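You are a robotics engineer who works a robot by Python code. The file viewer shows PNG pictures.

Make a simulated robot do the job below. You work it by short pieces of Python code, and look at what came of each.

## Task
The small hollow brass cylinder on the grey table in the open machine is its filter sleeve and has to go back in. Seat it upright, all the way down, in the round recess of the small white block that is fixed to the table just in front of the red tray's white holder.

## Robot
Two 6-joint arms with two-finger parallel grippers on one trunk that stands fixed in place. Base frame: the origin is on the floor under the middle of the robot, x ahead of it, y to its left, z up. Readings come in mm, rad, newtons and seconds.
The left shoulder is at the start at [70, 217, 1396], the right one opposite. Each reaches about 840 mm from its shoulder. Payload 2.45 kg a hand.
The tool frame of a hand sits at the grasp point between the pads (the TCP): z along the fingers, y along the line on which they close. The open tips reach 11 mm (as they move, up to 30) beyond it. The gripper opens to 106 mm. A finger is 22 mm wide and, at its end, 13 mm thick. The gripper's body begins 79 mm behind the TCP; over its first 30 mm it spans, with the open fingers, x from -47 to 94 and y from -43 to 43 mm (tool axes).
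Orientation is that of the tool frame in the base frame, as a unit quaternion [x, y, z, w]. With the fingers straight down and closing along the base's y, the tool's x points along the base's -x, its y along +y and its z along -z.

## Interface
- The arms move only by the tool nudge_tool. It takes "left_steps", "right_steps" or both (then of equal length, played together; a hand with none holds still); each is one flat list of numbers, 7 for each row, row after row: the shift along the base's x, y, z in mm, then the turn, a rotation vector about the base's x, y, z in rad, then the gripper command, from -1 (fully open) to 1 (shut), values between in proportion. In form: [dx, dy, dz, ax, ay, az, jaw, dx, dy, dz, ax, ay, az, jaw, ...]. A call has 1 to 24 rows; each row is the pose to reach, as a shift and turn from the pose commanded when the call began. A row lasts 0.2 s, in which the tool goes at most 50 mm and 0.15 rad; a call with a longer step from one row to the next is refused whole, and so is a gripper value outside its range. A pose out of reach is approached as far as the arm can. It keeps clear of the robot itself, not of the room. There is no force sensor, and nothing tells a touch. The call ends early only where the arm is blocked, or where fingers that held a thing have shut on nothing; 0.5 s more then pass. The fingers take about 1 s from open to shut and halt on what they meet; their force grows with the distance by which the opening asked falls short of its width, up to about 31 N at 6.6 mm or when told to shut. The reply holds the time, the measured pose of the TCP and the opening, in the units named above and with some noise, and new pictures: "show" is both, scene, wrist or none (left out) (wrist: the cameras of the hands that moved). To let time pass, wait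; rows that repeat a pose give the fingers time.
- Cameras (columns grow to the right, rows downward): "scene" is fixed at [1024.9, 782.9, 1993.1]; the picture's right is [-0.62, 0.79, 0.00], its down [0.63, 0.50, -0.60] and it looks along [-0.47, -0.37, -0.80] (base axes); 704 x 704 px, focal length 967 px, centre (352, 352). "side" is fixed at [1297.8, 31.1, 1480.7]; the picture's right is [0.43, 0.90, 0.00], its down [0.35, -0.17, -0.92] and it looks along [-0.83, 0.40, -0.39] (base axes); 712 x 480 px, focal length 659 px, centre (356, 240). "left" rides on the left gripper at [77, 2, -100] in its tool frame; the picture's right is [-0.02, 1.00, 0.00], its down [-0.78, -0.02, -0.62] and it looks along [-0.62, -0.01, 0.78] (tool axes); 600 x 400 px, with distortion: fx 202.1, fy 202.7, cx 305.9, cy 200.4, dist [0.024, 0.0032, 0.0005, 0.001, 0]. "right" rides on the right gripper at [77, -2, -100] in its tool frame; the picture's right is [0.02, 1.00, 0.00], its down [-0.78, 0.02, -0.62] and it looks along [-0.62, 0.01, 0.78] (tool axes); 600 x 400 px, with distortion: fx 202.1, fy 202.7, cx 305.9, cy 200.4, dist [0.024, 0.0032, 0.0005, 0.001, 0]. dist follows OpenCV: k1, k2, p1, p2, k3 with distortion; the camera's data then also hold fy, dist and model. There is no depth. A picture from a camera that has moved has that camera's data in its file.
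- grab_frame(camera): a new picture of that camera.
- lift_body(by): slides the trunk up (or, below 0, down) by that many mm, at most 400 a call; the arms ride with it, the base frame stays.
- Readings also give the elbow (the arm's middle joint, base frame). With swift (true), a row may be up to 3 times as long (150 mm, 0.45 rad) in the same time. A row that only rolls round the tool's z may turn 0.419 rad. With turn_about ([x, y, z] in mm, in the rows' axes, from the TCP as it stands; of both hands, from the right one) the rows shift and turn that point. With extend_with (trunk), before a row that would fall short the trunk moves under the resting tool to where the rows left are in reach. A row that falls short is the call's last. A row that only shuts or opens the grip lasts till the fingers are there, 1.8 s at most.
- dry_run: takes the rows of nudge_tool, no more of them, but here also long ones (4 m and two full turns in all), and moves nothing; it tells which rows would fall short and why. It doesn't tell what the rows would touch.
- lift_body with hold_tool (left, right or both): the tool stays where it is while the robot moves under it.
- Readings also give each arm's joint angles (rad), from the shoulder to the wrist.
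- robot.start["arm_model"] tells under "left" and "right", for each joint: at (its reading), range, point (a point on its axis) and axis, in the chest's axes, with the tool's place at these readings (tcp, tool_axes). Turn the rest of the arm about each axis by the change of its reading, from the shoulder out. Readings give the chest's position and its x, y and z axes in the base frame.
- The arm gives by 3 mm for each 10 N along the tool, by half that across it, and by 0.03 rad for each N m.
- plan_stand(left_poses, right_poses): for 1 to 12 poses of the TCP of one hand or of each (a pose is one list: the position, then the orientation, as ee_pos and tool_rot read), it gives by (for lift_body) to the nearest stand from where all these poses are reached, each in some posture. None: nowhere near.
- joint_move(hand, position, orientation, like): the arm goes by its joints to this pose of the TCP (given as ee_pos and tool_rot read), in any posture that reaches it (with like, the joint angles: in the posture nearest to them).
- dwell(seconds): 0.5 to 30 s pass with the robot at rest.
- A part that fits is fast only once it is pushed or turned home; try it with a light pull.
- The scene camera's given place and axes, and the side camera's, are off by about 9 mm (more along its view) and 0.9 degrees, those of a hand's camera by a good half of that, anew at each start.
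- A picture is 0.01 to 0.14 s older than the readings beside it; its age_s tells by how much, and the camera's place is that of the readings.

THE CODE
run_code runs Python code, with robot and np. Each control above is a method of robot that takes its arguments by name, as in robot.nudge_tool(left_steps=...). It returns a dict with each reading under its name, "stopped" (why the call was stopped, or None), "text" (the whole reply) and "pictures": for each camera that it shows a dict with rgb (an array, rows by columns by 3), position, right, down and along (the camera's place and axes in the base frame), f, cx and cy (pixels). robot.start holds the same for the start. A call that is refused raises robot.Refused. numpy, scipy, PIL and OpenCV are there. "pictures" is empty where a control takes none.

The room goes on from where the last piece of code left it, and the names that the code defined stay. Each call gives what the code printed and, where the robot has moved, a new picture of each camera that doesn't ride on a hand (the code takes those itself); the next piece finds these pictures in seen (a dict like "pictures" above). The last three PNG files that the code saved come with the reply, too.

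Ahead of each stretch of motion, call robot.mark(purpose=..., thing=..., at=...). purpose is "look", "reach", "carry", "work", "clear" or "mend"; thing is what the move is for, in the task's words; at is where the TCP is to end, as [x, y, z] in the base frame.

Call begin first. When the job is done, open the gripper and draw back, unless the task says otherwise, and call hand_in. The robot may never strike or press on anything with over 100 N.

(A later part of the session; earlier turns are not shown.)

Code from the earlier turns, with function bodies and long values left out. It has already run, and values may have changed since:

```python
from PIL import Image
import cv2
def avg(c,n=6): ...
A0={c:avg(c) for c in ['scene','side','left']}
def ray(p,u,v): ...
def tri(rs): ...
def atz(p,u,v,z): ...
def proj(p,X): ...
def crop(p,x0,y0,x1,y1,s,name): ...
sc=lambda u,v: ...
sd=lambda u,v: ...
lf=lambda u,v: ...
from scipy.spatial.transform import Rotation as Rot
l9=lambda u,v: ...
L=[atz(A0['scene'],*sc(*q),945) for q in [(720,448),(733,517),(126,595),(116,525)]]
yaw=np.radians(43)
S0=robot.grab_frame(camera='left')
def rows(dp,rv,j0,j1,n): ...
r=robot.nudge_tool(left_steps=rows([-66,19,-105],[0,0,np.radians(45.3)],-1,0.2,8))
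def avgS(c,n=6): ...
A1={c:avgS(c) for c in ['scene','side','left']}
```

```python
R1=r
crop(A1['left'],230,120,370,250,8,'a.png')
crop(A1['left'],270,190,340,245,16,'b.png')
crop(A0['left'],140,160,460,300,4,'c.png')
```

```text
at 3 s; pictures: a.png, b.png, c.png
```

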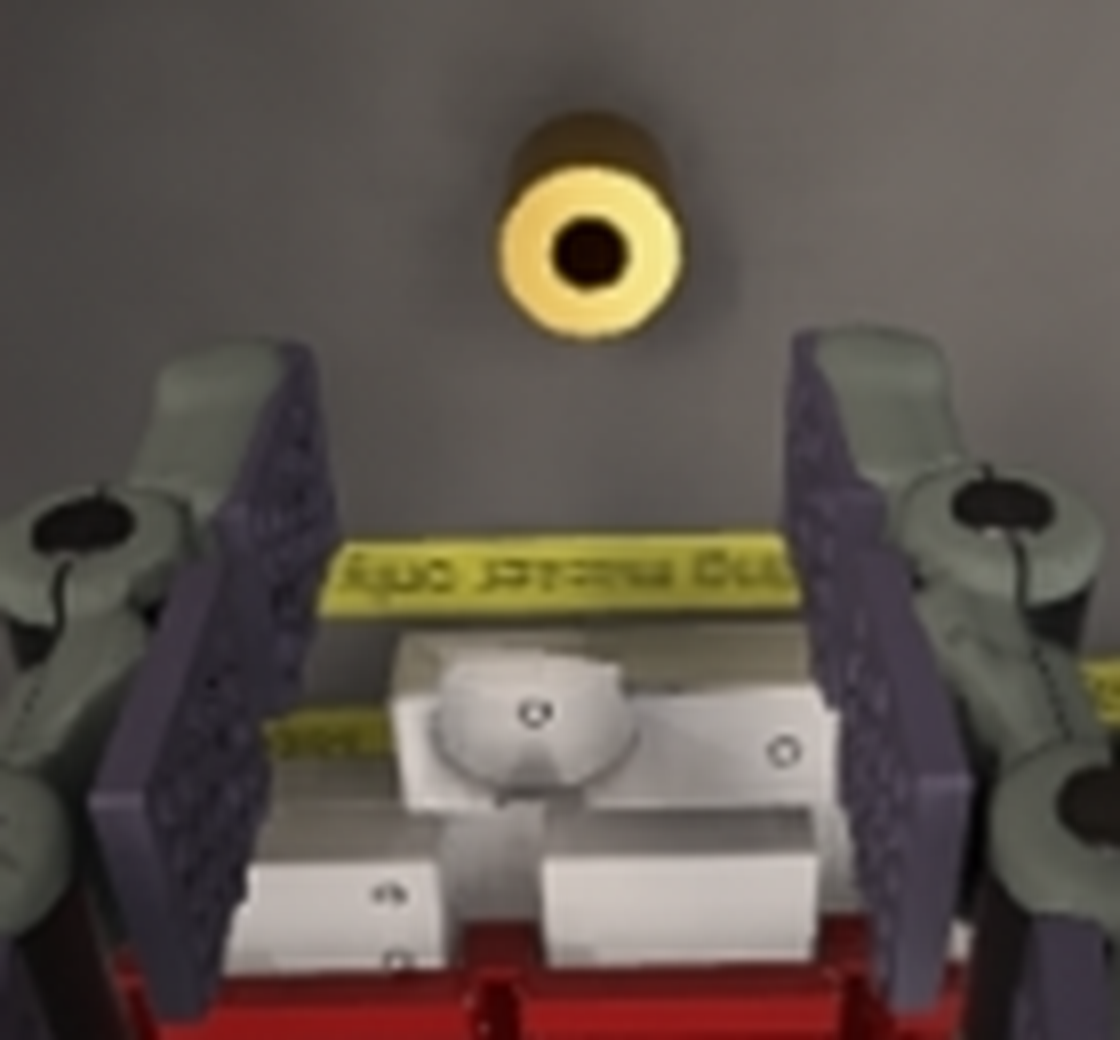

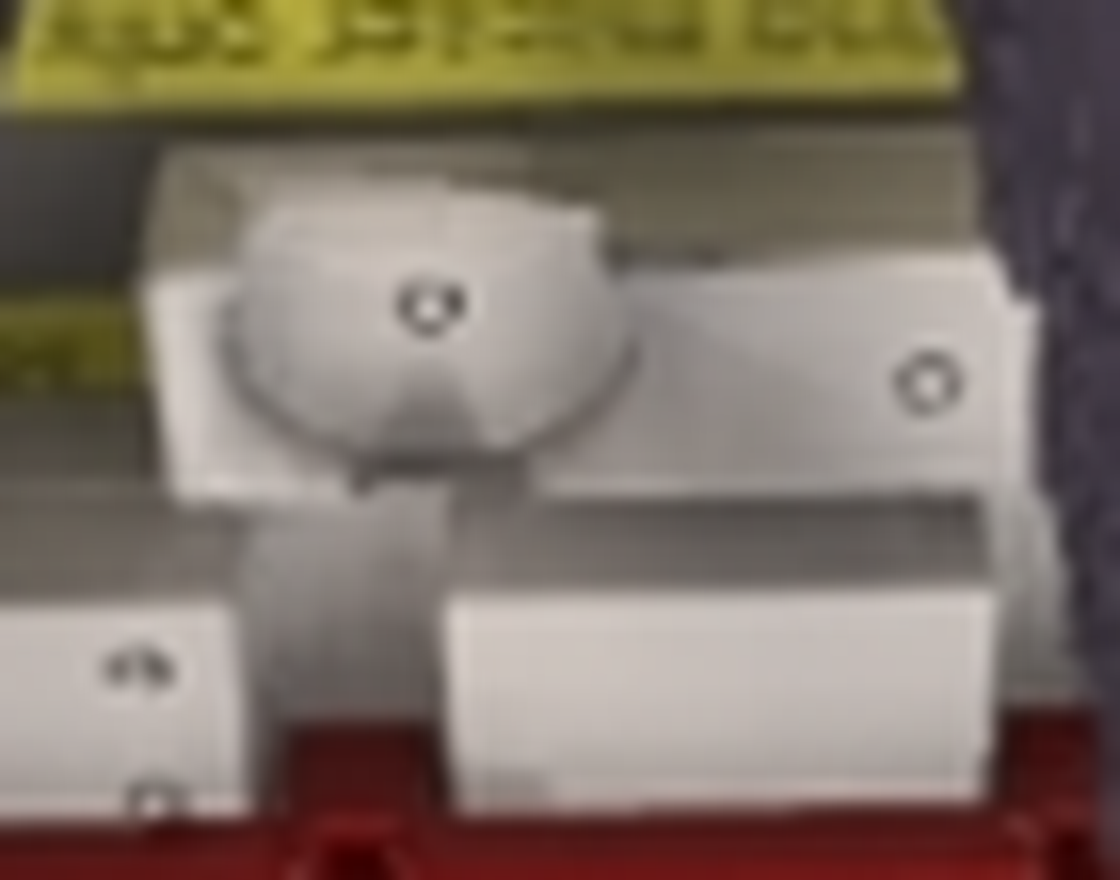

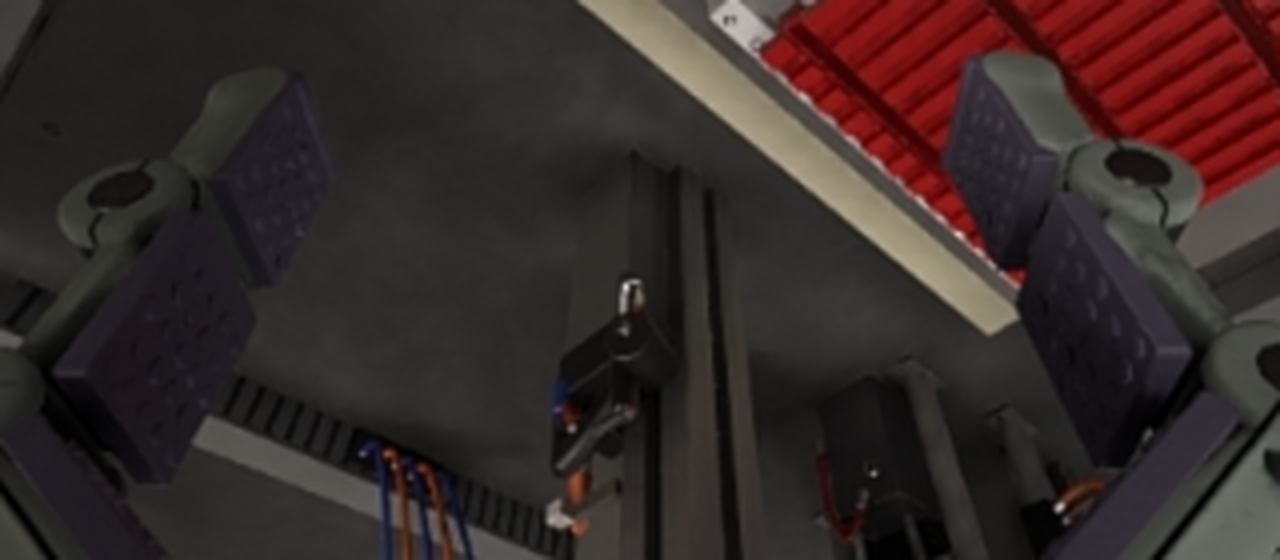

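```python
from scipy.optimize import least_squares
def C(x0,y0,s): return lambda u,v:(x0+(u+.5)/s-.5,y0+(v+.5)/s-.5)
l8=C(230,120,8); l16=C(270,190,16); s14=C(365,490,14); d16=C(400,320,16); s7=C(320,380,7); d7=C(320,220,7); l4=C(140,160,4); d7b=C(310,130,7); s6=C(260,290,6)
T={0:(np.array(robot.start['left_ee_pos']),Rot.from_quat(robot.start['left_tool_rot']).as_matrix()),
   1:(np.array(R1['left_ee_pos']),Rot.from_quat(R1['left_tool_rot']).as_matrix())}
LV={0:A0['left'],1:A1['left']}
for k in LV:
    p=LV[k]; t,R=T[k]
    print(R.T@(p['position']-t), (R.T@np.array([p['right'],p['down'],p['along']]).T).T.round(4))
obs={
'sleeve':{'L0':l9(180,204),'L1':l8(590,253),'scene':sc(360,175),'side':sd(195,230)},
'rscrew':{'L0':l9(483,715),'L1':l16(429,305),'scene':s14(384,364),'side':d16(414,482)},
'bscrew':{'L0':l9(726,528),'L1':l16(928,382),'scene':s14(838,301),'side':d16(538,225)},
'hscrew':{'L0':l9(477,968),'L1':l16(139,669),'scene':s14(154,565),'side':d16(612,520)},
'lab0':{'L0':l9(752,160),'scene':sc(720,448),'side':sd(490,220)},
'lab2':{'L0':l9(231,840),'scene':sc(126,595),'side':sd(425,484)},
'lab3':{'L0':l9(172,778),'scene':sc(116,525),'side':sd(361,473)},
'tcorner':{'L0':lf(386,124),'scene':s6(192,686),'side':(284.5,373.5)},
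'notch':{'L1':lf(786,215),'scene':s7(918,371),'side':sd(171,103)},
'disc':{'L1':lf(864,103),'scene':s7(928,101),'side':d7(224,530)},
'basescrew':{'L0':lf(399,231),'L1':lf(206,66),'scene':(216.3,465.7)},
'tooth':{'L0':lf(988,6),'L1':lf(844,449),'scene':(521,507.5),'side':d7(962,547)},
'lab5':{'L0':lf(861,62),'L1':lf(768,404),'scene':(482,509.3),'side':d7(853,711)},
'toothB':{'L0':l9(583,820),'L1':l16(443,597),'scene':s14(434,465),'side':d16(607,388)},
}
names=list(obs)
# gripper features: (state, cam, kind, sx, sy, uv)
G=[(1,'L1','d',1,-1,l8(83,523)),(1,'L1','d',1,1,l8(1003,505)),(1,'L1','m',1,-1,lf(443,447)),(1,'L1','m',1,1,lf(741,441)),
(1,'scene','d',-1,-1,s7(292,346)),(1,'scene','d',-1,1,s7(703,294)),(1,'scene','m',-1,-1,s7(287,239)),(1,'scene','m',-1,1,s7(712,188)),
(1,'L1','t',1,-1,l8(312,343)),(1,'L1','t',1,1,l8(793,333)),(1,'L1','t',-1,-1,l8(340,530)),(1,'L1','t',-1,1,l8(783,520)),
(1,'scene','t',-1,-1,s7(368,432)),(1,'scene','t',-1,1,s7(621,399)),(1,'side','t',-1,1,d7(466,552)),
(0,'L0','d',1,-1,l4(120,189)),(0,'L0','d',1,1,l4(1139,167)),(0,'L0','m',1,-1,lf(249,520)),(0,'L0','m',1,1,lf(932,506)),
(0,'L0','t',1,-1,l4(301,70)),(0,'L0','t',1,1,l4(970,55)),(0,'L0','t',-1,-1,l4(335,178)),(0,'L0','t',-1,1,l4(944,160)),
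(0,'side','d',-1,-1,d7b(256,749)),(0,'side','d',-1,1,d7b(886,634)),(0,'side','m',-1,-1,d7b(253,584)),(0,'side','m',-1,1,d7b(899,475)),
(0,'side','t',1,1,d7b(760,765)),(0,'side','t',-1,1,d7b(828,803)),
(0,'scene','d',-1,1,s6(738,832)),(0,'scene','m',-1,1,s6(745,727)),(0,'scene','d',-1,-1,s6(131,437)),(0,'scene','m',-1,-1,s6(122,325))]
W={0:106.0,1:42.7}
def adj(p,e,Rt=None):
    q=dict(p); dp=e[:3]; rv=e[3:]
    if Rt is not None: dp=Rt@dp; rv=Rt@rv
    Rr=Rot.from_rotvec(rv).as_matrix()
    q['position']=p['position']+dp
    for k in ['right','down','along']: q[k]=Rr@p[k]
    return q
def cams(x):
    c={'scene':adj(A0['scene'],x[0:6]),'side':adj(A0['side'],x[6:12])}
    for k in LV: c['L%d'%k]=adj(LV[k],x[12:18],T[k][1])
    return c
def gp(x,st,kind,sx,sy):
    hx,hyd,hym,zd,zm,tx=x[18:24]; zt=x[24+st]
    if kind=='t': v=[sx*tx,sy*W[st]/2,zt]
    elif kind=='d': v=[sx*hx,sy*(W[st]/2+hyd),zt-zd]
    else: v=[sx*hx,sy*(W[st]/2+hym),zt-zm]
    return T[st][0]+T[st][1]@np.array(v)
NS=6
def res(x,show=False):
    c=cams(x); out=[]
    for i,n in enumerate(names):
        X=x[24+NS+3*i:27+NS+3*i]
        ee={k:proj(c[k],X)-uv for k,uv in obs[n].items()}
        for e in ee.values(): out+=list(e/0.35)
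        if show: print(n,X.round(1),{k:e.round(1).tolist() for k,e in ee.items()})
    for st,k,kind,sx,sy,uv in G:
        e=proj(c[k],gp(x,st,kind,sx,sy))-uv; out+=list(e/(0.9 if kind=='t' else 0.5))
        if show and np.abs(e).max()>0.7: print(st,k,kind,sx,sy,e.round(1))
    sg=np.array([9]*3+[.012]*3+[9]*3+[.012]*3+[4]*3+[.007]*3)
    out+=list(x[:18]/sg); out+=[(x[24]-11)/1.0]; out+=list((x[25:24+NS]-28)/10)
    return np.array(out)
def solve():
    c0=cams(np.zeros(18))
    x0=np.concatenate([np.zeros(18),[12,12,12,25,55,10],[11]+[28]*(NS-1)]+[tri([ray(c0[k],*uv) for k,uv in obs[n].items()])[0] for n in names])
    s=least_squares(res,x0,loss='soft_l1',x_scale='jac'); res(s.x,True)
    print(s.x[:18].reshape(3,6).round(4)); print(s.x[18:24+NS].round(1),s.cost)
    sd_=np.sqrt(np.diag(np.linalg.inv(s.jac.T@s.jac))); print('sd',sd_[24:24+NS+6].round(2))
    return s.x
np.set_printoptions(suppress=True)
X=solve()
```

```text
[  77.4016454     2.4        -100.74539835] [[-0.0226  0.9998 -0.0011]
 [-0.7823 -0.0184 -0.6228]
 [-0.6226 -0.0133  0.7824]]
[ 7.71328984e+01 -2.25656876e-02 -1.01219442e+02] [[-2.010e-02  9.998e-01 -9.000e-04]
 [-7.842e-01 -1.630e-02 -6.204e-01]
 [-6.202e-01 -1.180e-02  7.843e-01]]
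sleeve [540.4 434.6 964.9] {'L0': [-0.3, 0.1], 'L1': [0.3, 0.2], 'scene': [0.0, -0.0], 'side': [-0.1, 0.1]}
rscrew [603.2 482.3 957. ] {'L0': [0.0, 0.0], 'L1': [0.2, 0.1], 'scene': [-0.1, -0.1], 'side': [0.0, 0.2]}
bscrew [578.3 511.3 963.7] {'L0': [-0.1, -0.1], 'L1': [0.5, 0.1], 'scene': [-0.3, 0.0], 'side': [0.1, 0.0]}
hscrew [636.1 482.5 972.2] {'L0': [-0.1, -0.0], 'L1': [0.2, -0.0], 'scene': [-0.2, -0.0], 'side': [0.2, -0.0]}
lab0 [538.8 511.1 947.3] {'L0': [0.1, -0.1], 'scene': [-0.2, 0.3], 'side': [-0.2, -0.2]}
lab2 [623.2 445.8 946.8] {'L0': [-0.1, -0.3], 'scene': [-0.2, 0.0], 'side': [0.3, -0.1]}
lab3 [613.5 436.1 946.4] {'L0': [-0.1, -0.3], 'scene': [-0.2, 0.0], 'side': [0.3, -0.1]}
tcorner [547.6 278.5 942.5] {'L0': [0.2, -0.1], 'scene': [-0.2, 0.6], 'side': [-1.4, -0.8]}
notch [459.2 470.  946.3] {'L1': [-0.1, 0.2], 'scene': [0.5, -0.2], 'side': [-0.6, 0.2]}
disc [424.7 446.2 971.4] {'L1': [-0.0, 0.0], 'scene': [0.0, 0.0], 'side': [-0.1, -0.0]}
basescrew [638.8 210.5 837.6] {'L0': [0.2, 0.4], 'L1': [-0.0, -0.2], 'scene': [0.1, 0.0]}
tooth [509.1 601.4 971.6] {'L0': [-0.4, -0.5], 'L1': [-0.0, 1.4], 'scene': [0.1, -0.0], 'side': [0.4, 0.1]}
lab5 [526.2 560.8 945.9] {'L0': [-0.4, -0.2], 'L1': [0.1, 0.4], 'scene': [0.1, -0.0], 'side': [0.1, 0.1]}
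toothB [614.6 495.4 971. ] {'L0': [-0.4, -0.1], 'L1': [0.6, -0.0], 'scene': [-0.3, 0.3], 'side': [0.1, -0.4]}
1 L1 d 1 -1 [ 1.5 -0.1]
1 L1 d 1 1 [ 3.3 -0. ]
1 L1 m 1 -1 [ 2.  -0.6]
1 L1 m 1 1 [3.2 0. ]
1 scene d -1 1 [ 1.2 -0.3]
1 scene m -1 1 [ 1.3 -0.5]
1 L1 t 1 -1 [ 2.5 -0.5]
1 L1 t 1 1 [ 1.7 -0.4]
1 L1 t -1 -1 [2.4 0.5]
1 L1 t -1 1 [1.5 0.8]
1 scene t -1 -1 [ 1.2 -1.1]
1 scene t -1 1 [ 0.6 -0.8]
0 L0 d 1 -1 [-2.5 -0.1]
0 L0 m 1 -1 [-3.4 -0.2]
0 L0 m 1 1 [-1.6  1.3]
0 L0 t 1 1 [-2.6  0.1]
0 L0 t -1 -1 [ 0.2 -1.6]
0 L0 t -1 1 [-2.2 -0.1]
0 side t 1 1 [-0.1 -1.4]
0 side t -1 1 [-1.7 -1.3]
0 scene d -1 -1 [0.7 1. ]
0 scene m -1 -1 [-0.6  1.3]
[[11.5362  1.1575  5.8504 -0.013  -0.015  -0.0064]
 [11.5313 -9.421   8.6035  0.004  -0.0027 -0.0042]
 [ 0.8432  5.1864 -0.462   0.0003  0.0058  0.0016]]
[11.4 13.6 14.  30.5 62.7 10.5 11.2 30.2 28.  28.  28.  28. ] 87.27062561371417
sd [ 0.98  1.04 10.   10.   10.   10.    0.34  0.42  1.28  0.43  0.59  1.25]
at 3 s; pictures: none, as the robot has not moved
```

```python
p=robot.start['pictures']['left']; t,R=np.array(robot.start['left_ee_pos']),Rot.from_quat(robot.start['left_tool_rot']).as_matrix()
Mp=R.T@(p['position']-t); MR=R.T@np.array([p['right'],p['down'],p['along']]).T
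print(Mp,MR.T,p['position'])
def toolof(p):
    Rc=np.array([p['right'],p['down'],p['along']]).T
    R=Rot.from_matrix(Rc@MR.T).as_matrix(); return p['position']-R@Mp,R
for k in LV: T[k]=toolof(LV[k]); print(k,T[k][0],Rot.from_matrix(T[k][1]).as_quat())
X=solve()
```

```text
[  77.4016454     2.4        -100.74539835] [[-0.02259775  0.9998     -0.0011452 ]
 [-0.78225603 -0.0184     -0.62276576]
 [-0.62256596 -0.0133      0.78235643]] [ 529.6  414.5 1250.4]
0 [ 606.8  412.1 1149.5] [-0.         0.9999995 -0.        -0.001    ]
1 [ 539.96199477  428.79316151 1044.7263582 ] [-0.38530949  0.92278539  0.00133012 -0.00139904]
sleeve [541.  433.8 965.5] {'L0': [-0.2, 0.1], 'L1': [0.2, 0.1], 'scene': [0.1, -0.1], 'side': [-0.1, 0.2]}
rscrew [603.4 481.5 957.9] {'L0': [0.1, 0.0], 'L1': [0.1, 0.1], 'scene': [-0.1, -0.1], 'side': [0.0, 0.2]}
bscrew [578.5 510.2 964.5] {'L0': [-0.1, -0.1], 'L1': [0.4, 0.1], 'scene': [-0.3, 0.0], 'side': [0.1, 0.0]}
hscrew [636.  481.8 972.9] {'L0': [-0.0, -0.1], 'L1': [0.1, 0.0], 'scene': [-0.2, -0.0], 'side': [0.2, -0.0]}
lab0 [539.2 509.9 948.3] {'L0': [0.1, -0.1], 'scene': [-0.2, 0.3], 'side': [-0.2, -0.2]}
lab2 [623.4 445.2 947.7] {'L0': [-0.0, -0.3], 'scene': [-0.3, -0.0], 'side': [0.3, -0.1]}
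lab3 [613.8 435.5 947.3] {'L0': [0.0, -0.3], 'scene': [-0.3, -0.0], 'side': [0.3, -0.0]}
tcorner [548.6 278.4 943. ] {'L0': [0.3, -0.1], 'scene': [-0.2, 0.3], 'side': [-1.5, -0.5]}
notch [460.1 468.9 947.3] {'L1': [-0.2, 0.2], 'scene': [0.8, -0.2], 'side': [-0.5, 0.2]}
disc [426.1 444.9 972.4] {'L1': [-0.1, -0.0], 'scene': [0.2, -0.1], 'side': [0.0, -0.1]}
basescrew [639.6 211.4 838. ] {'L0': [0.5, 0.2], 'L1': [-0.1, -0.2], 'scene': [0.2, 0.1]}
tooth [509.3 599.4 972.5] {'L0': [-0.7, -0.5], 'L1': [-0.1, 1.2], 'scene': [0.2, -0.0], 'side': [0.3, 0.0]}
lab5 [526.6 559.2 947. ] {'L0': [-0.5, -0.2], 'L1': [-0.0, 0.3], 'scene': [0.2, -0.0], 'side': [0.1, 0.0]}
toothB [614.6 494.5 971.8] {'L0': [-0.4, -0.1], 'L1': [0.5, 0.0], 'scene': [-0.3, 0.3], 'side': [0.0, -0.4]}
1 L1 t -1 -1 [0.6 0.8]
1 L1 t -1 1 [-0.   0.9]
1 scene t -1 -1 [ 0.1 -1.1]
1 scene t -1 1 [-0.2 -0.7]
1 side t -1 1 [-0.7  0.7]
0 L0 m 1 1 [0.1 1. ]
0 L0 t 1 1 [-0.7  0.2]
0 L0 t -1 -1 [ 1.1 -1.5]
0 side t 1 1 [ 0.1 -1.7]
0 side t -1 1 [-1.5 -1.6]
0 scene d -1 -1 [1.6 0.6]
0 scene m -1 -1 [0.1 0.8]
[[ 7.5582 -0.3982 -0.6366 -0.0125 -0.0147 -0.0018]
 [10.3144 -4.5916  6.9072  0.0029 -0.0021 -0.0003]
 [ 0.7865  3.8447  0.1652 -0.0014  0.0039 -0.0008]]
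[11.6 12.8 13.5 30.2 62.1 10.6 11.  30.  28.  28.  28.  28. ] 42.730083304262024
sd [ 0.96  1.02 10.   10.   10.   10.    0.3   0.34  1.27  0.41  0.47  1.23]
at 3 s; pictures: none, as the robot has not moved
```

```python
c=cams(X)
def circ(Pn):
    Pn=np.array(Pn)[:,:2]; s=least_squares(lambda x:np.linalg.norm(Pn-x[:2],axis=1)-x[2],[*Pn.mean(0),15]); return s.x.round(1),np.abs(s.fun).max().round(2)
print('rim L1',circ([atz(c['L1'],*l16(*q),964.3) for q in [(232,275),(218,330),(240,390),(290,440),(350,472),(530,460),(590,415),(635,360),(635,305),(612,265)]]))
print('rim L0',circ([atz(c['L0'],*l9(*q),964.3) for q in [(382,755),(400,795),(440,825),(480,832),(515,822),(583,762),(598,710),(588,655),(552,610)]]))
print('rim scene',circ([atz(c['scene'],*s14(*q),964.3) for q in [(203,270),(196,330),(210,400),(250,455),(300,488),(560,430),(578,370),(572,300),(535,228)]]))
print('sleeve L1',circ([atz(c['L1'],*l8(*q),965.5) for q in [(494,252),(686,252),(590,343),(590,161)]]))
def overlay(p,box,s,circles,name,pts=()):
    x0,y0,x1,y1=box
    im=np.array(Image.fromarray(p['rgb'][y0:y1,x0:x1]).resize(((x1-x0)*s,(y1-y0)*s),Image.LANCZOS))
    for (cx,cy,cz,rr,col) in circles:
        for a in np.linspace(0,2*np.pi,48,endpoint=False):
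            uv=proj(p,[cx+rr*np.cos(a),cy+rr*np.sin(a),cz]); cv2.circle(im,(int((uv[0]-x0+.5)*s),int((uv[1]-y0+.5)*s)),2,col,-1)
    for Q in pts:
        uv=proj(p,Q); cv2.circle(im,(int((uv[0]-x0+.5)*s),int((uv[1]-y0+.5)*s)),4,(0,255,255),-1)
    Image.fromarray(im).save(name)
cs=[(541,433.8,965.5,11.2,(255,0,0)),(541,433.8,947.5,11.2,(0,255,0)),(603.4,481.5,964.3,16,(255,0,0)),(603.4,481.5,957.7,16,(0,160,0))]
overlay(c['L1'],(260,125,350,235),10,cs,'a.png')
overlay(c['side'],(360,320,450,365),13,cs,'b.png')
overlay(c['scene'],(360,440,445,540),11,cs,'c.png')
```

```text
rim L1 (array([601.1, 479.3,  15.3]), np.float64(0.51))
rim L0 (array([602.4, 480.9,  15.8]), np.float64(0.28))
rim scene (array([603.8, 482.2,  16.2]), np.float64(0.54))
sleeve L1 (array([541.2, 433.9,  11.5]), np.float64(0.05))
at 3 s; pictures: a.png, b.png, c.png
```

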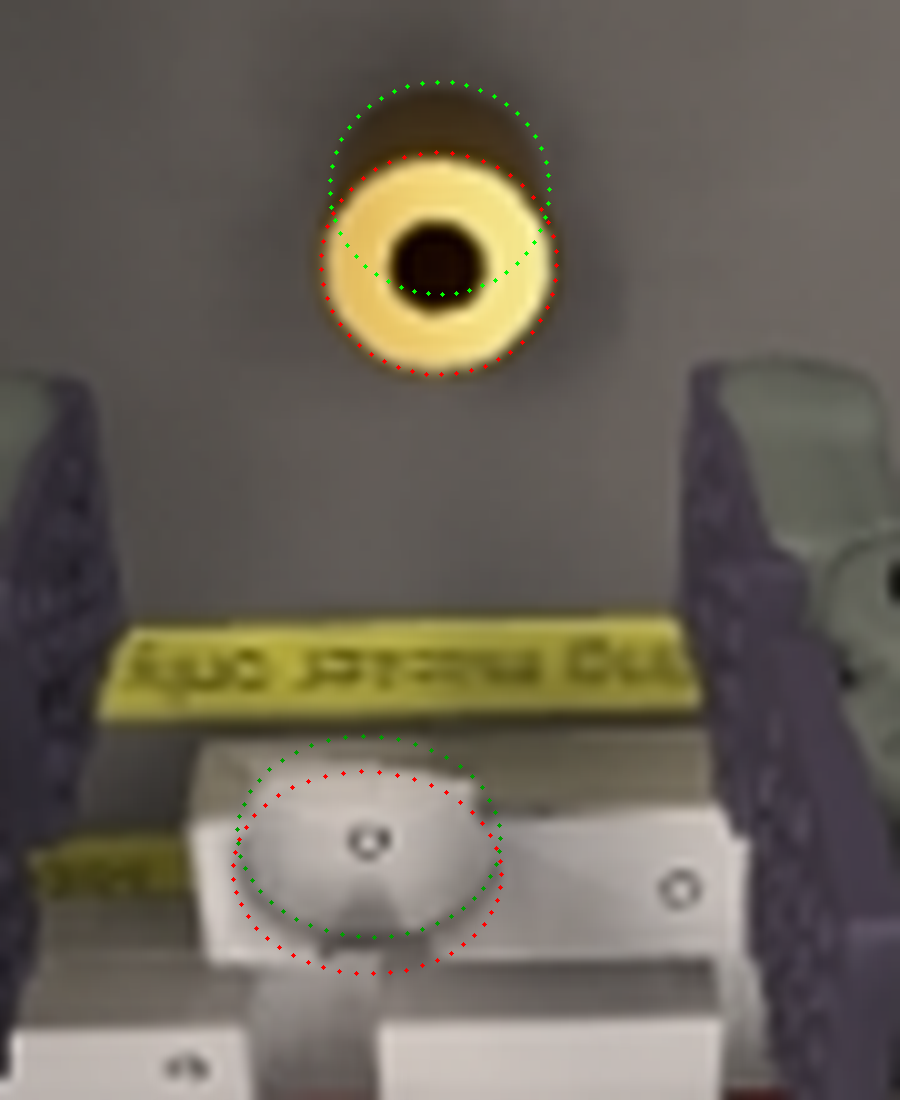

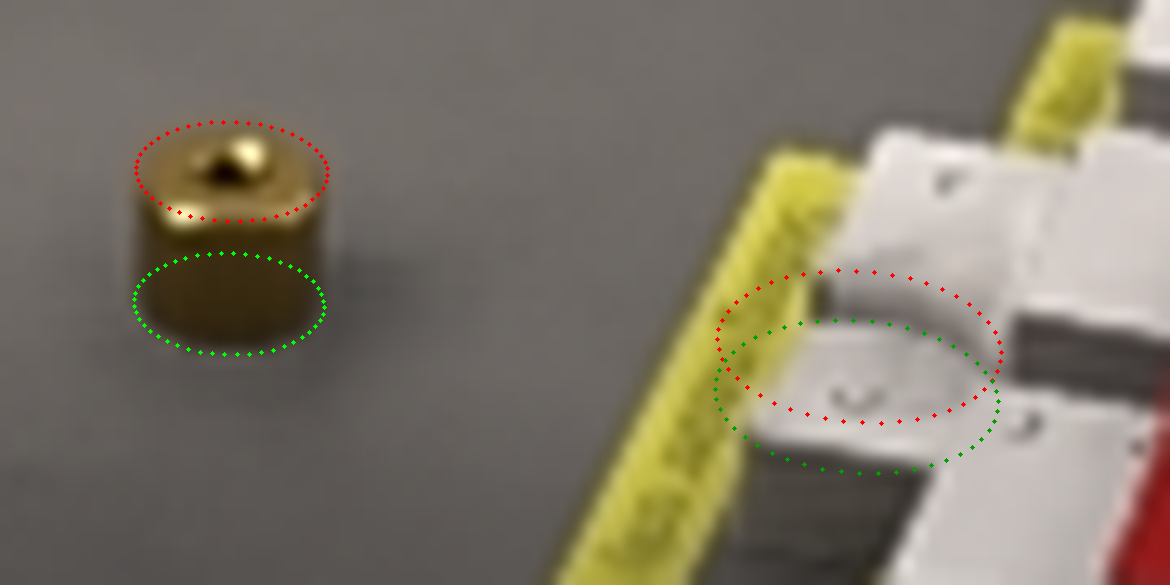

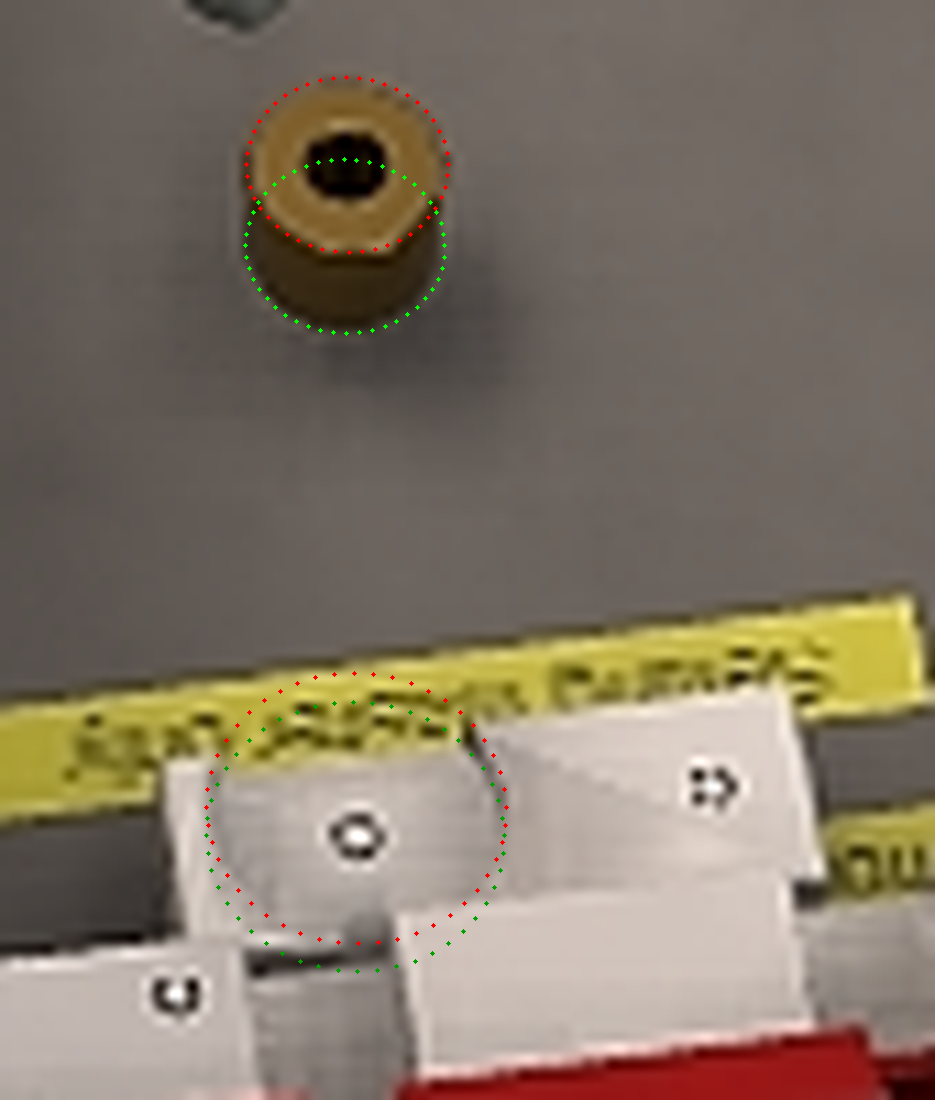

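```python
robot.mark(purpose='reach',thing='brass filter sleeve',at=[541,433.8,986.5])
r=robot.nudge_tool(left_steps=rows([1,4.3,-58],[0,0,0],0.2,0.2,5))
print(r['text'][:330])
A2={k:avgS(k,4) for k in ['scene','side','left']}
LV[2]=A2['left'];T[2]=toolof(LV[2]);print(T[2][0],Rot.from_matrix(T[2][1]).as_quat())
c=cams(X)
def withimg(cam,p): q=dict(cam); q['rgb']=p['rgb']; return q
tips=[T[2][0]+T[2][1]@np.array([sx*10.6,sy*21.3,30]) for sx in(-1,1) for sy in (-1,1)]
print(np.round(tips,1))
overlay(c['L2'],(230,140,370,280),8,cs,'a.png',tips)
overlay(withimg(c['side'],A2['side']),(345,295,450,375),10,cs,'b.png',tips)
overlay(withimg(c['scene'],A2['scene']),(345,420,445,540),9,cs,'c.png',tips)
```

```text
clock: 4.6
left_ee_pos: [540.5, 434.2, 988.4]
left_tool_rot: [-0.384, 0.923, 0.002, 0.0]
left_width: 42.7
left_joint angles: [0.508, 0.506, 0.0, 1.176, 0.44, -1.726, 0.599]
left_elbow: [223.3, 357.1, 1184.4]
right_ee_pos: [403.2, -336.8, 1151.0]
right_tool_rot: [0.0, 1.0, -0.001, -0.002]
right_width: 105.9
right_joint angles: [-
[541.64342321 435.08818482 985.92675734] [-0.38460076  0.92308247  0.00086355 -0.00052256]
[[564.2 427.7 955.9]
 [533.9 457.6 956. ]
 [549.3 412.6 955.9]
 [519.  442.6 956. ]]
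at 5 s; pictures: scene, side, a.png, b.png, c.png
```

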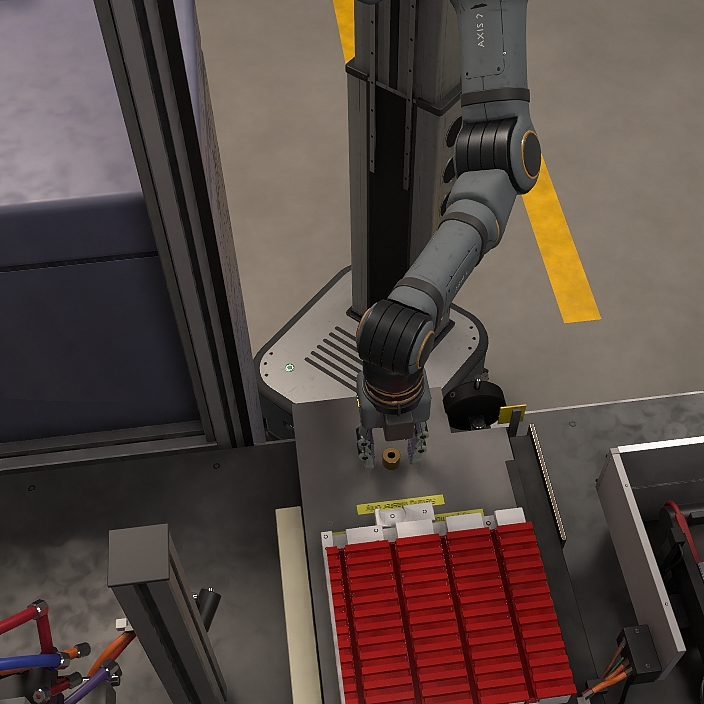

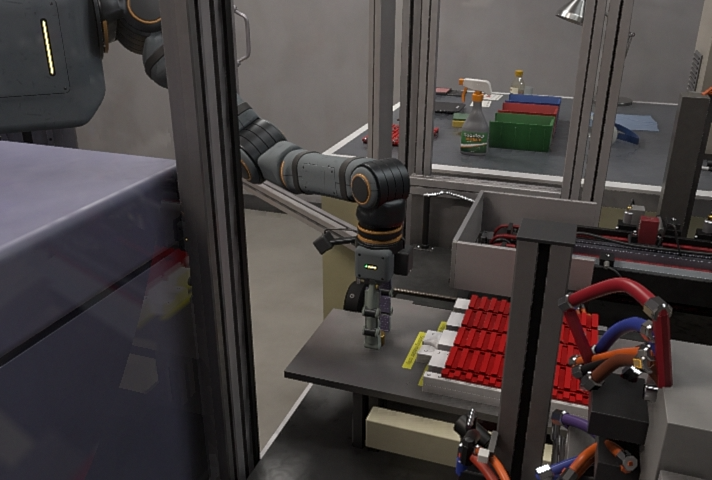

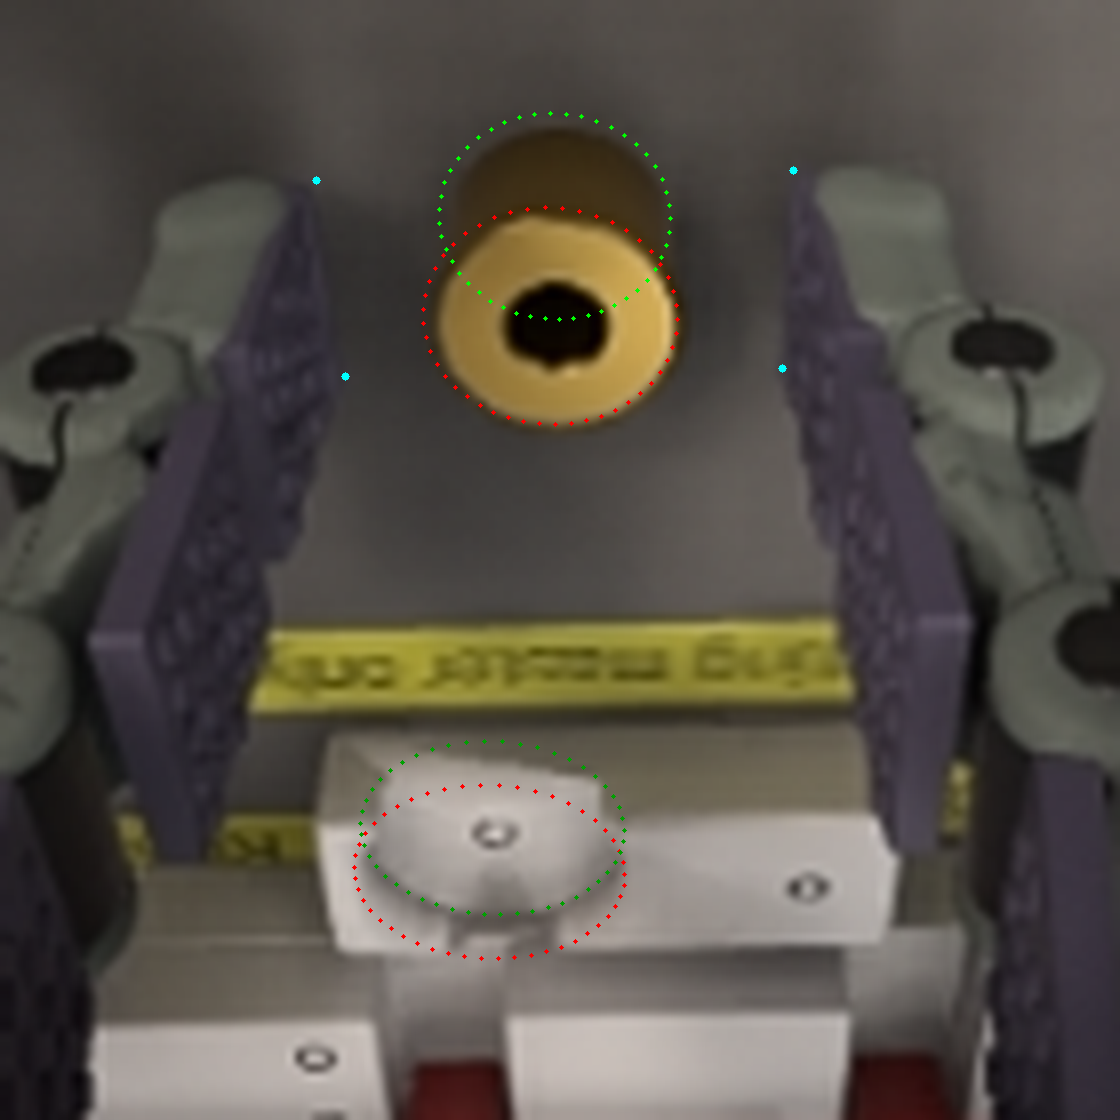

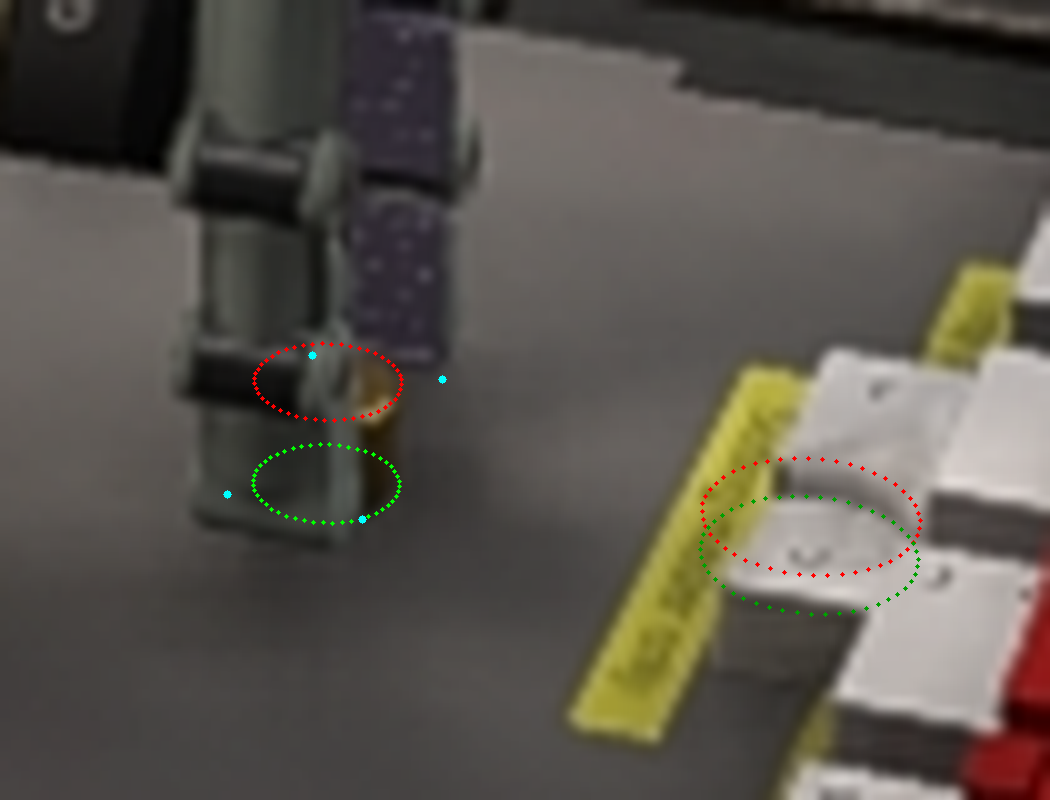

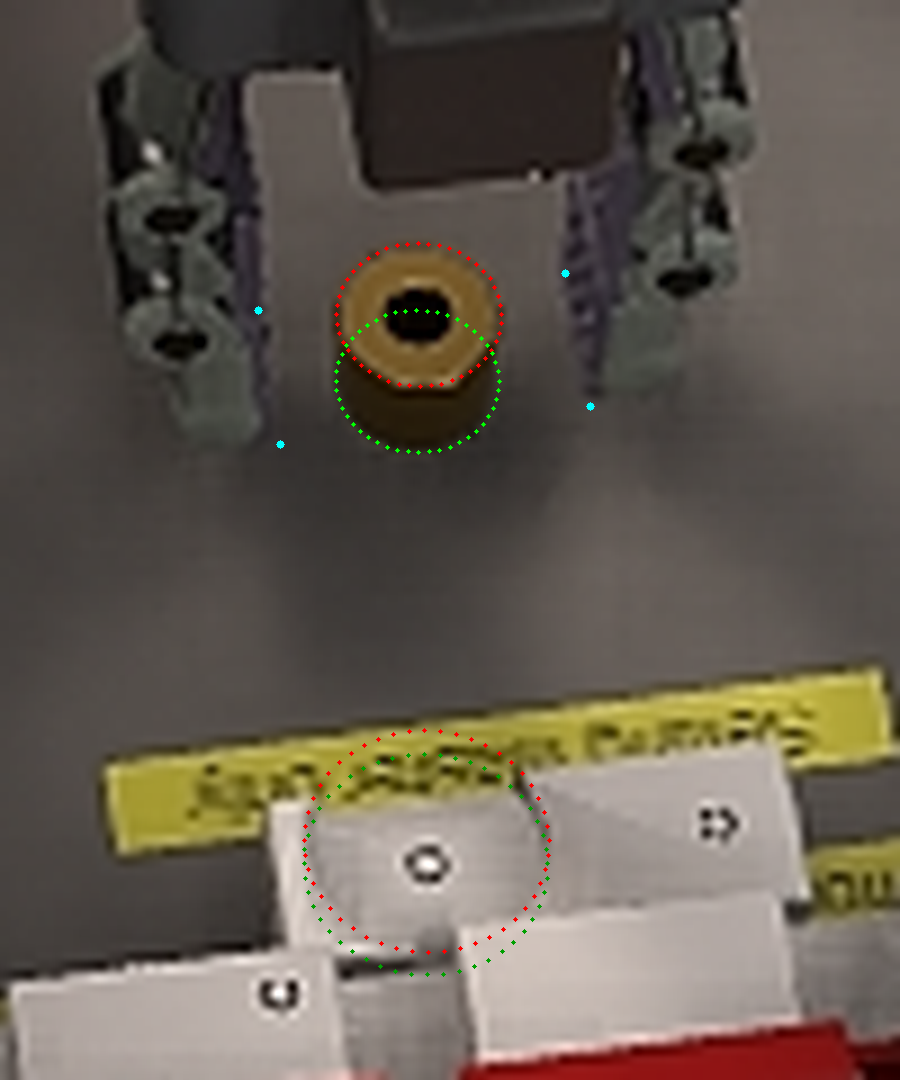

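```python
r=robot.nudge_tool(left_steps=[0,0,0,0,0,0,1])
print(r['text'][:200])
A3={k:avgS(k,4) for k in ['scene','side','left']}
LV[3]=A3['left'];T[3]=toolof(LV[3]);print(T[3][0],Rot.from_matrix(T[3][1]).as_quat())
c=cams(X)
tips=[T[3][0]+T[3][1]@np.array([sx*10.6,sy*r['left_width']/2,30]) for sx in(-1,1) for sy in (-1,1)]
overlay(c['L3'],(230,140,370,280),8,cs,'a.png',tips)
overlay(withimg(c['side'],A3['side']),(345,295,450,375),10,cs,'b.png',tips)
overlay(withimg(c['scene'],A3['scene']),(345,420,445,540),9,cs,'c.png',tips)
```

```text
clock: 5.6
left_ee_pos: [540.7, 434.4, 988.0]
left_tool_rot: [-0.384, 0.923, 0.003, -0.001]
left_width: 21.8
left_joint angles: [0.511, 0.504, 0.0, 1.173, 0.438, -1.724, 0.597]
left_elbow: [223.9, 359
[541.87396591 435.23916899 985.60677434] [-0.384503    0.92312207  0.00103742 -0.00142043]
at 6 s; pictures: scene, side, a.png, b.png, c.png
```

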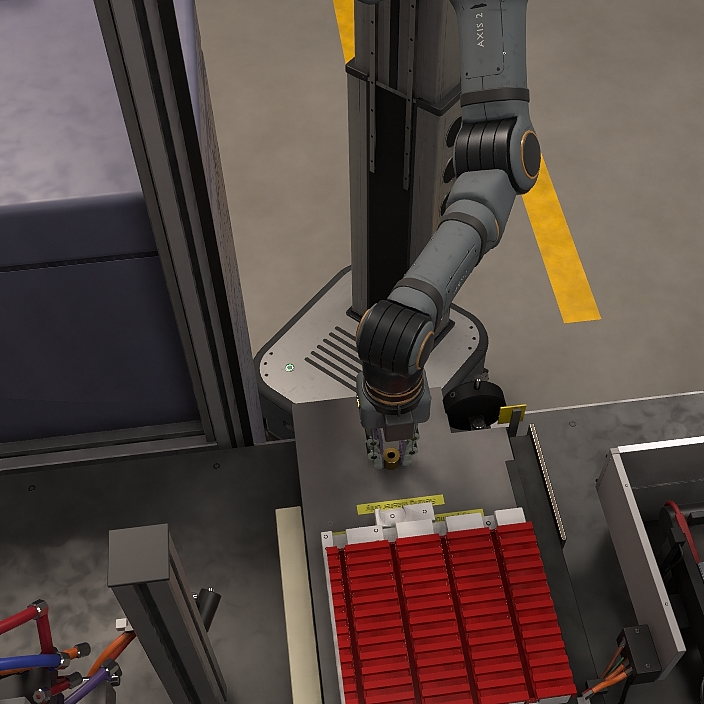

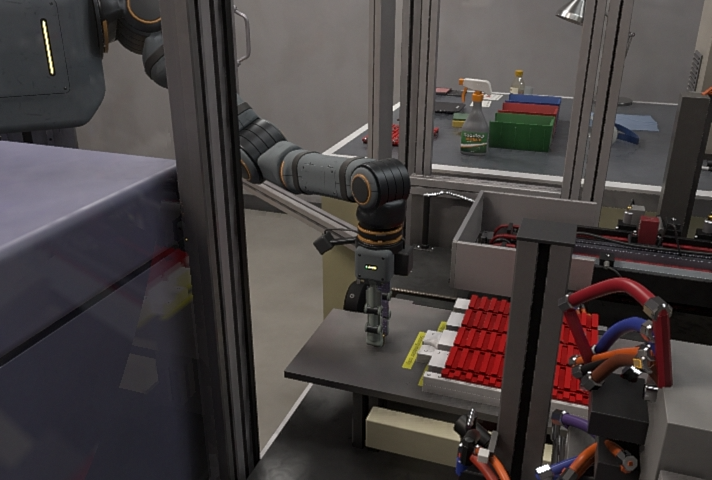

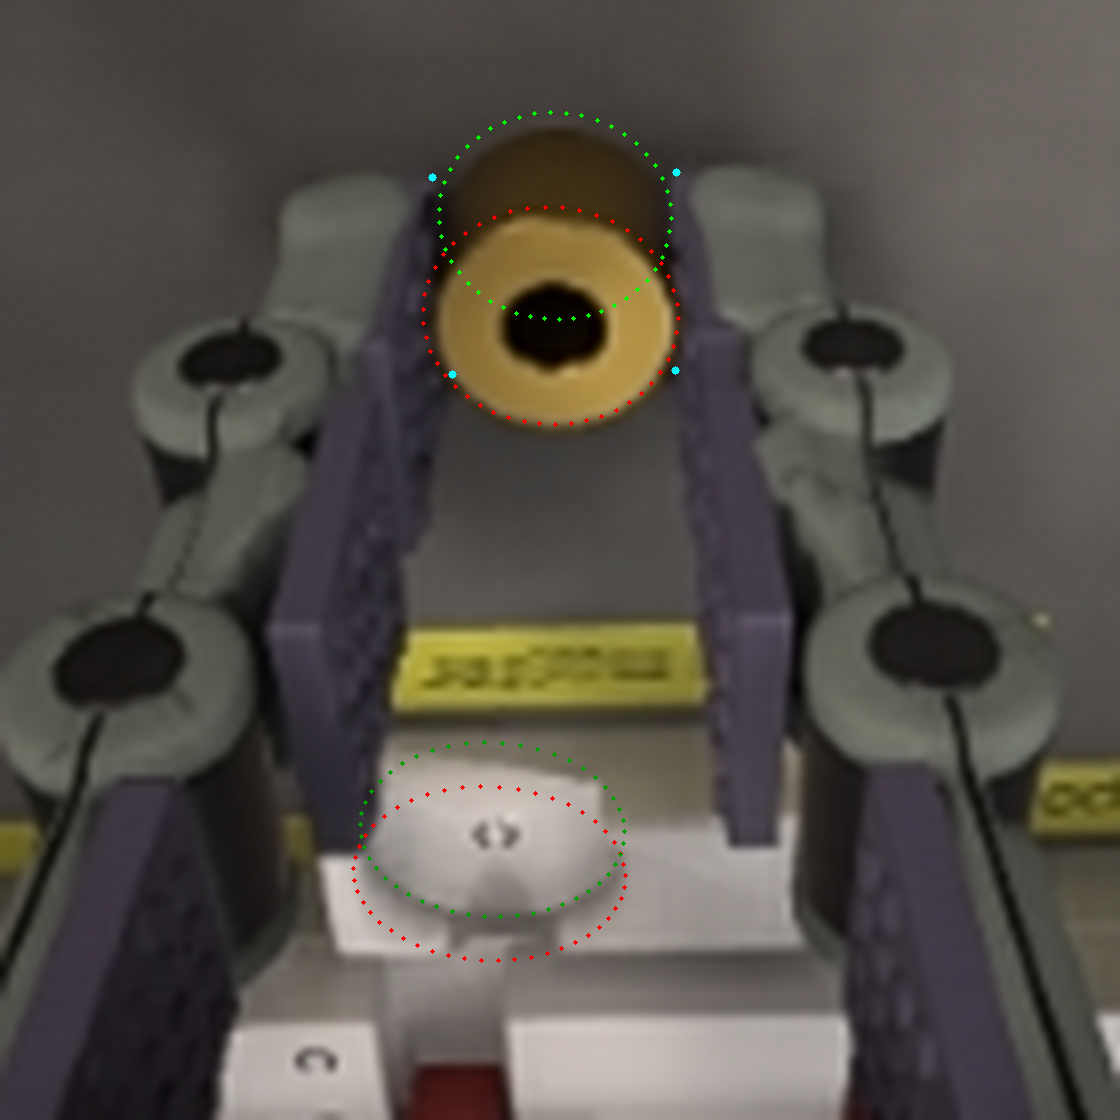

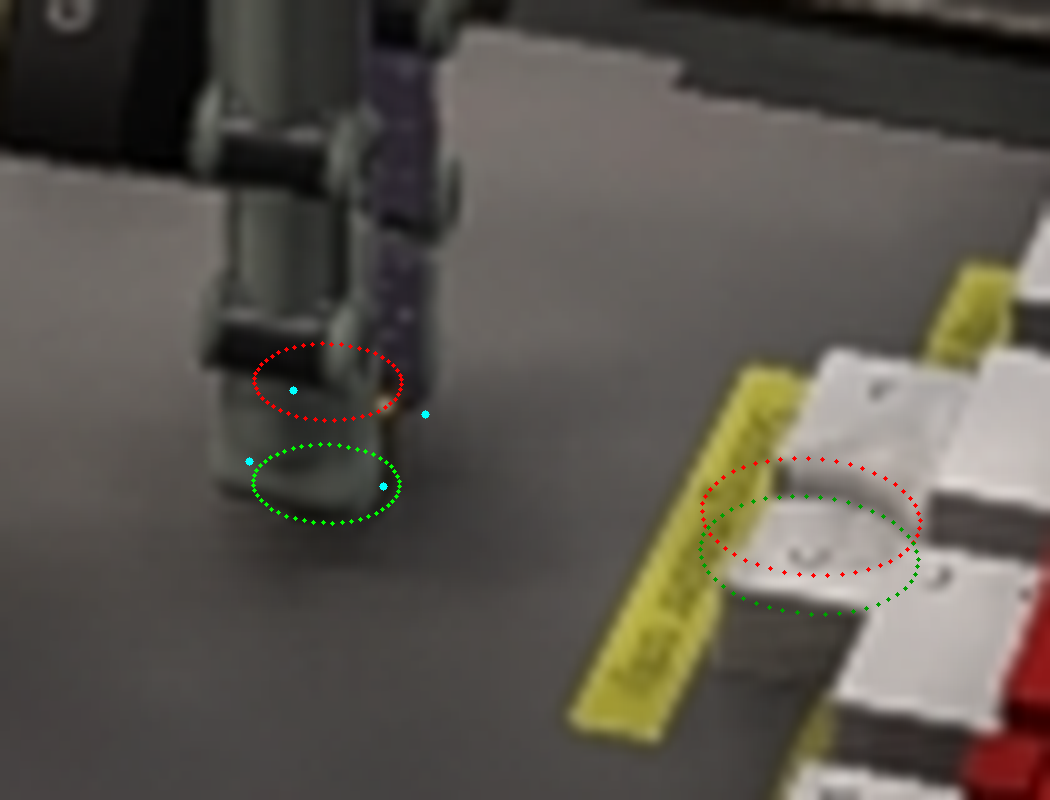

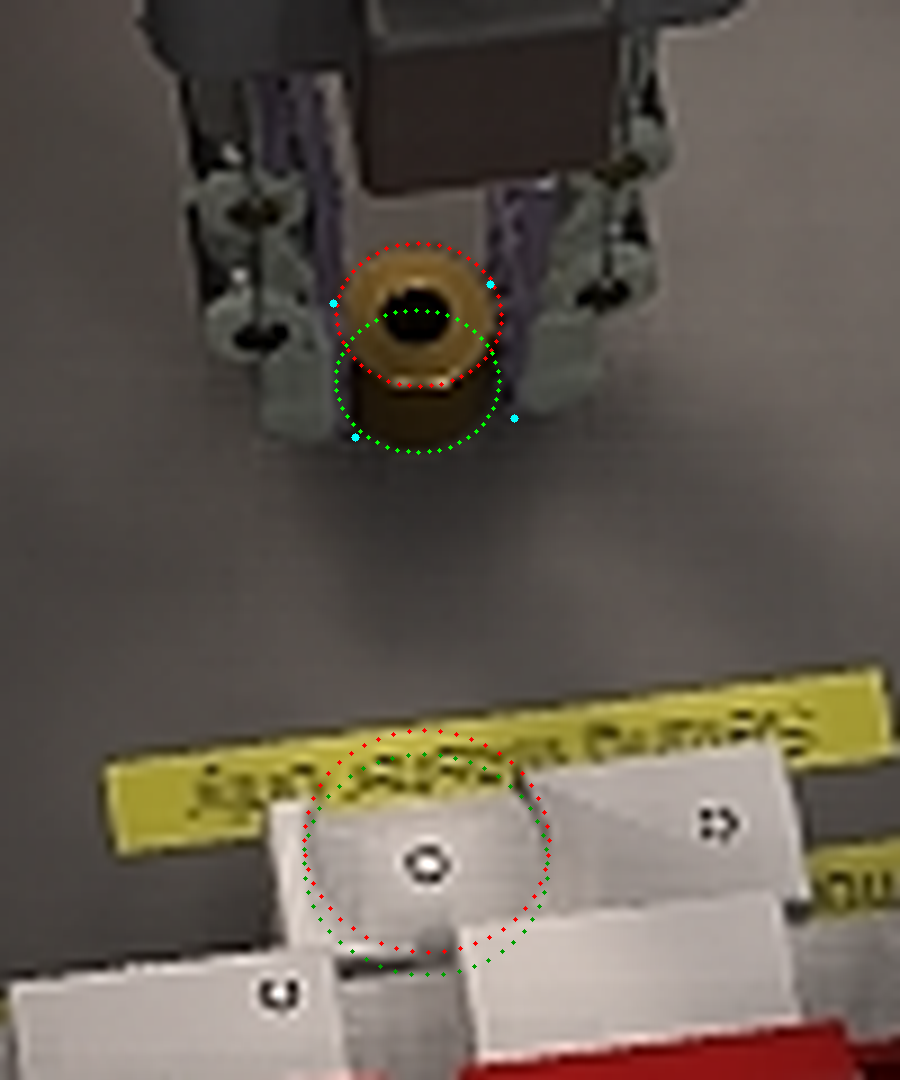

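```python
robot.mark(purpose='carry',thing='brass filter sleeve',at=[603,482,998])
D=np.array([62.4,47.7])
path=[(0,8),(0.04,22),(0.2,33),(0.45,38),(0.72,37),(0.92,32),(1,25)]
st=[]
for s,z in path: st+=[float(D[0]*s),float(D[1]*s),z,0,0,0,1]
r=robot.nudge_tool(left_steps=st)
print(r['stopped'],r['text'][:200])
A4={k:avgS(k,4) for k in ['scene','side','left']}
LV[4]=A4['left'];T[4]=toolof(LV[4]);print(T[4][0],Rot.from_matrix(T[4][1]).as_quat())
c=cams(X)
cs4=[(603.4,481.5,990.5,11.0,(255,0,255)),(603.4,481.5,972.5,11.0,(0,255,255))]+cs[2:]
overlay(c['L4'],(240,115,380,240),8,cs4,'a.png',[[603.4,481.5,957.9],[578.5,510.2,964.5],[636,481.8,972.9]])
overlay(withimg(c['side'],A4['side']),(385,295,470,375),12,cs4,'b.png')
overlay(withimg(c['scene'],A4['scene']),(350,460,445,545),11,cs4,'c.png')
```

```text
None clock: 8.2
left_ee_pos: [604.2, 483.5, 1011.9]
left_tool_rot: [-0.384, 0.923, 0.003, 0.0]
left_width: 21.8
left_joint angles: [0.983, 0.464, 0.0, 0.499, 0.248, -1.531, 0.384]
left_elbow: [309.9, 352.7
[ 604.98396089  484.81417157 1011.599098  ] [-0.38439208  0.92316826  0.00098997 -0.00145522]
at 8 s; pictures: scene, side, a.png, b.png, c.png
```

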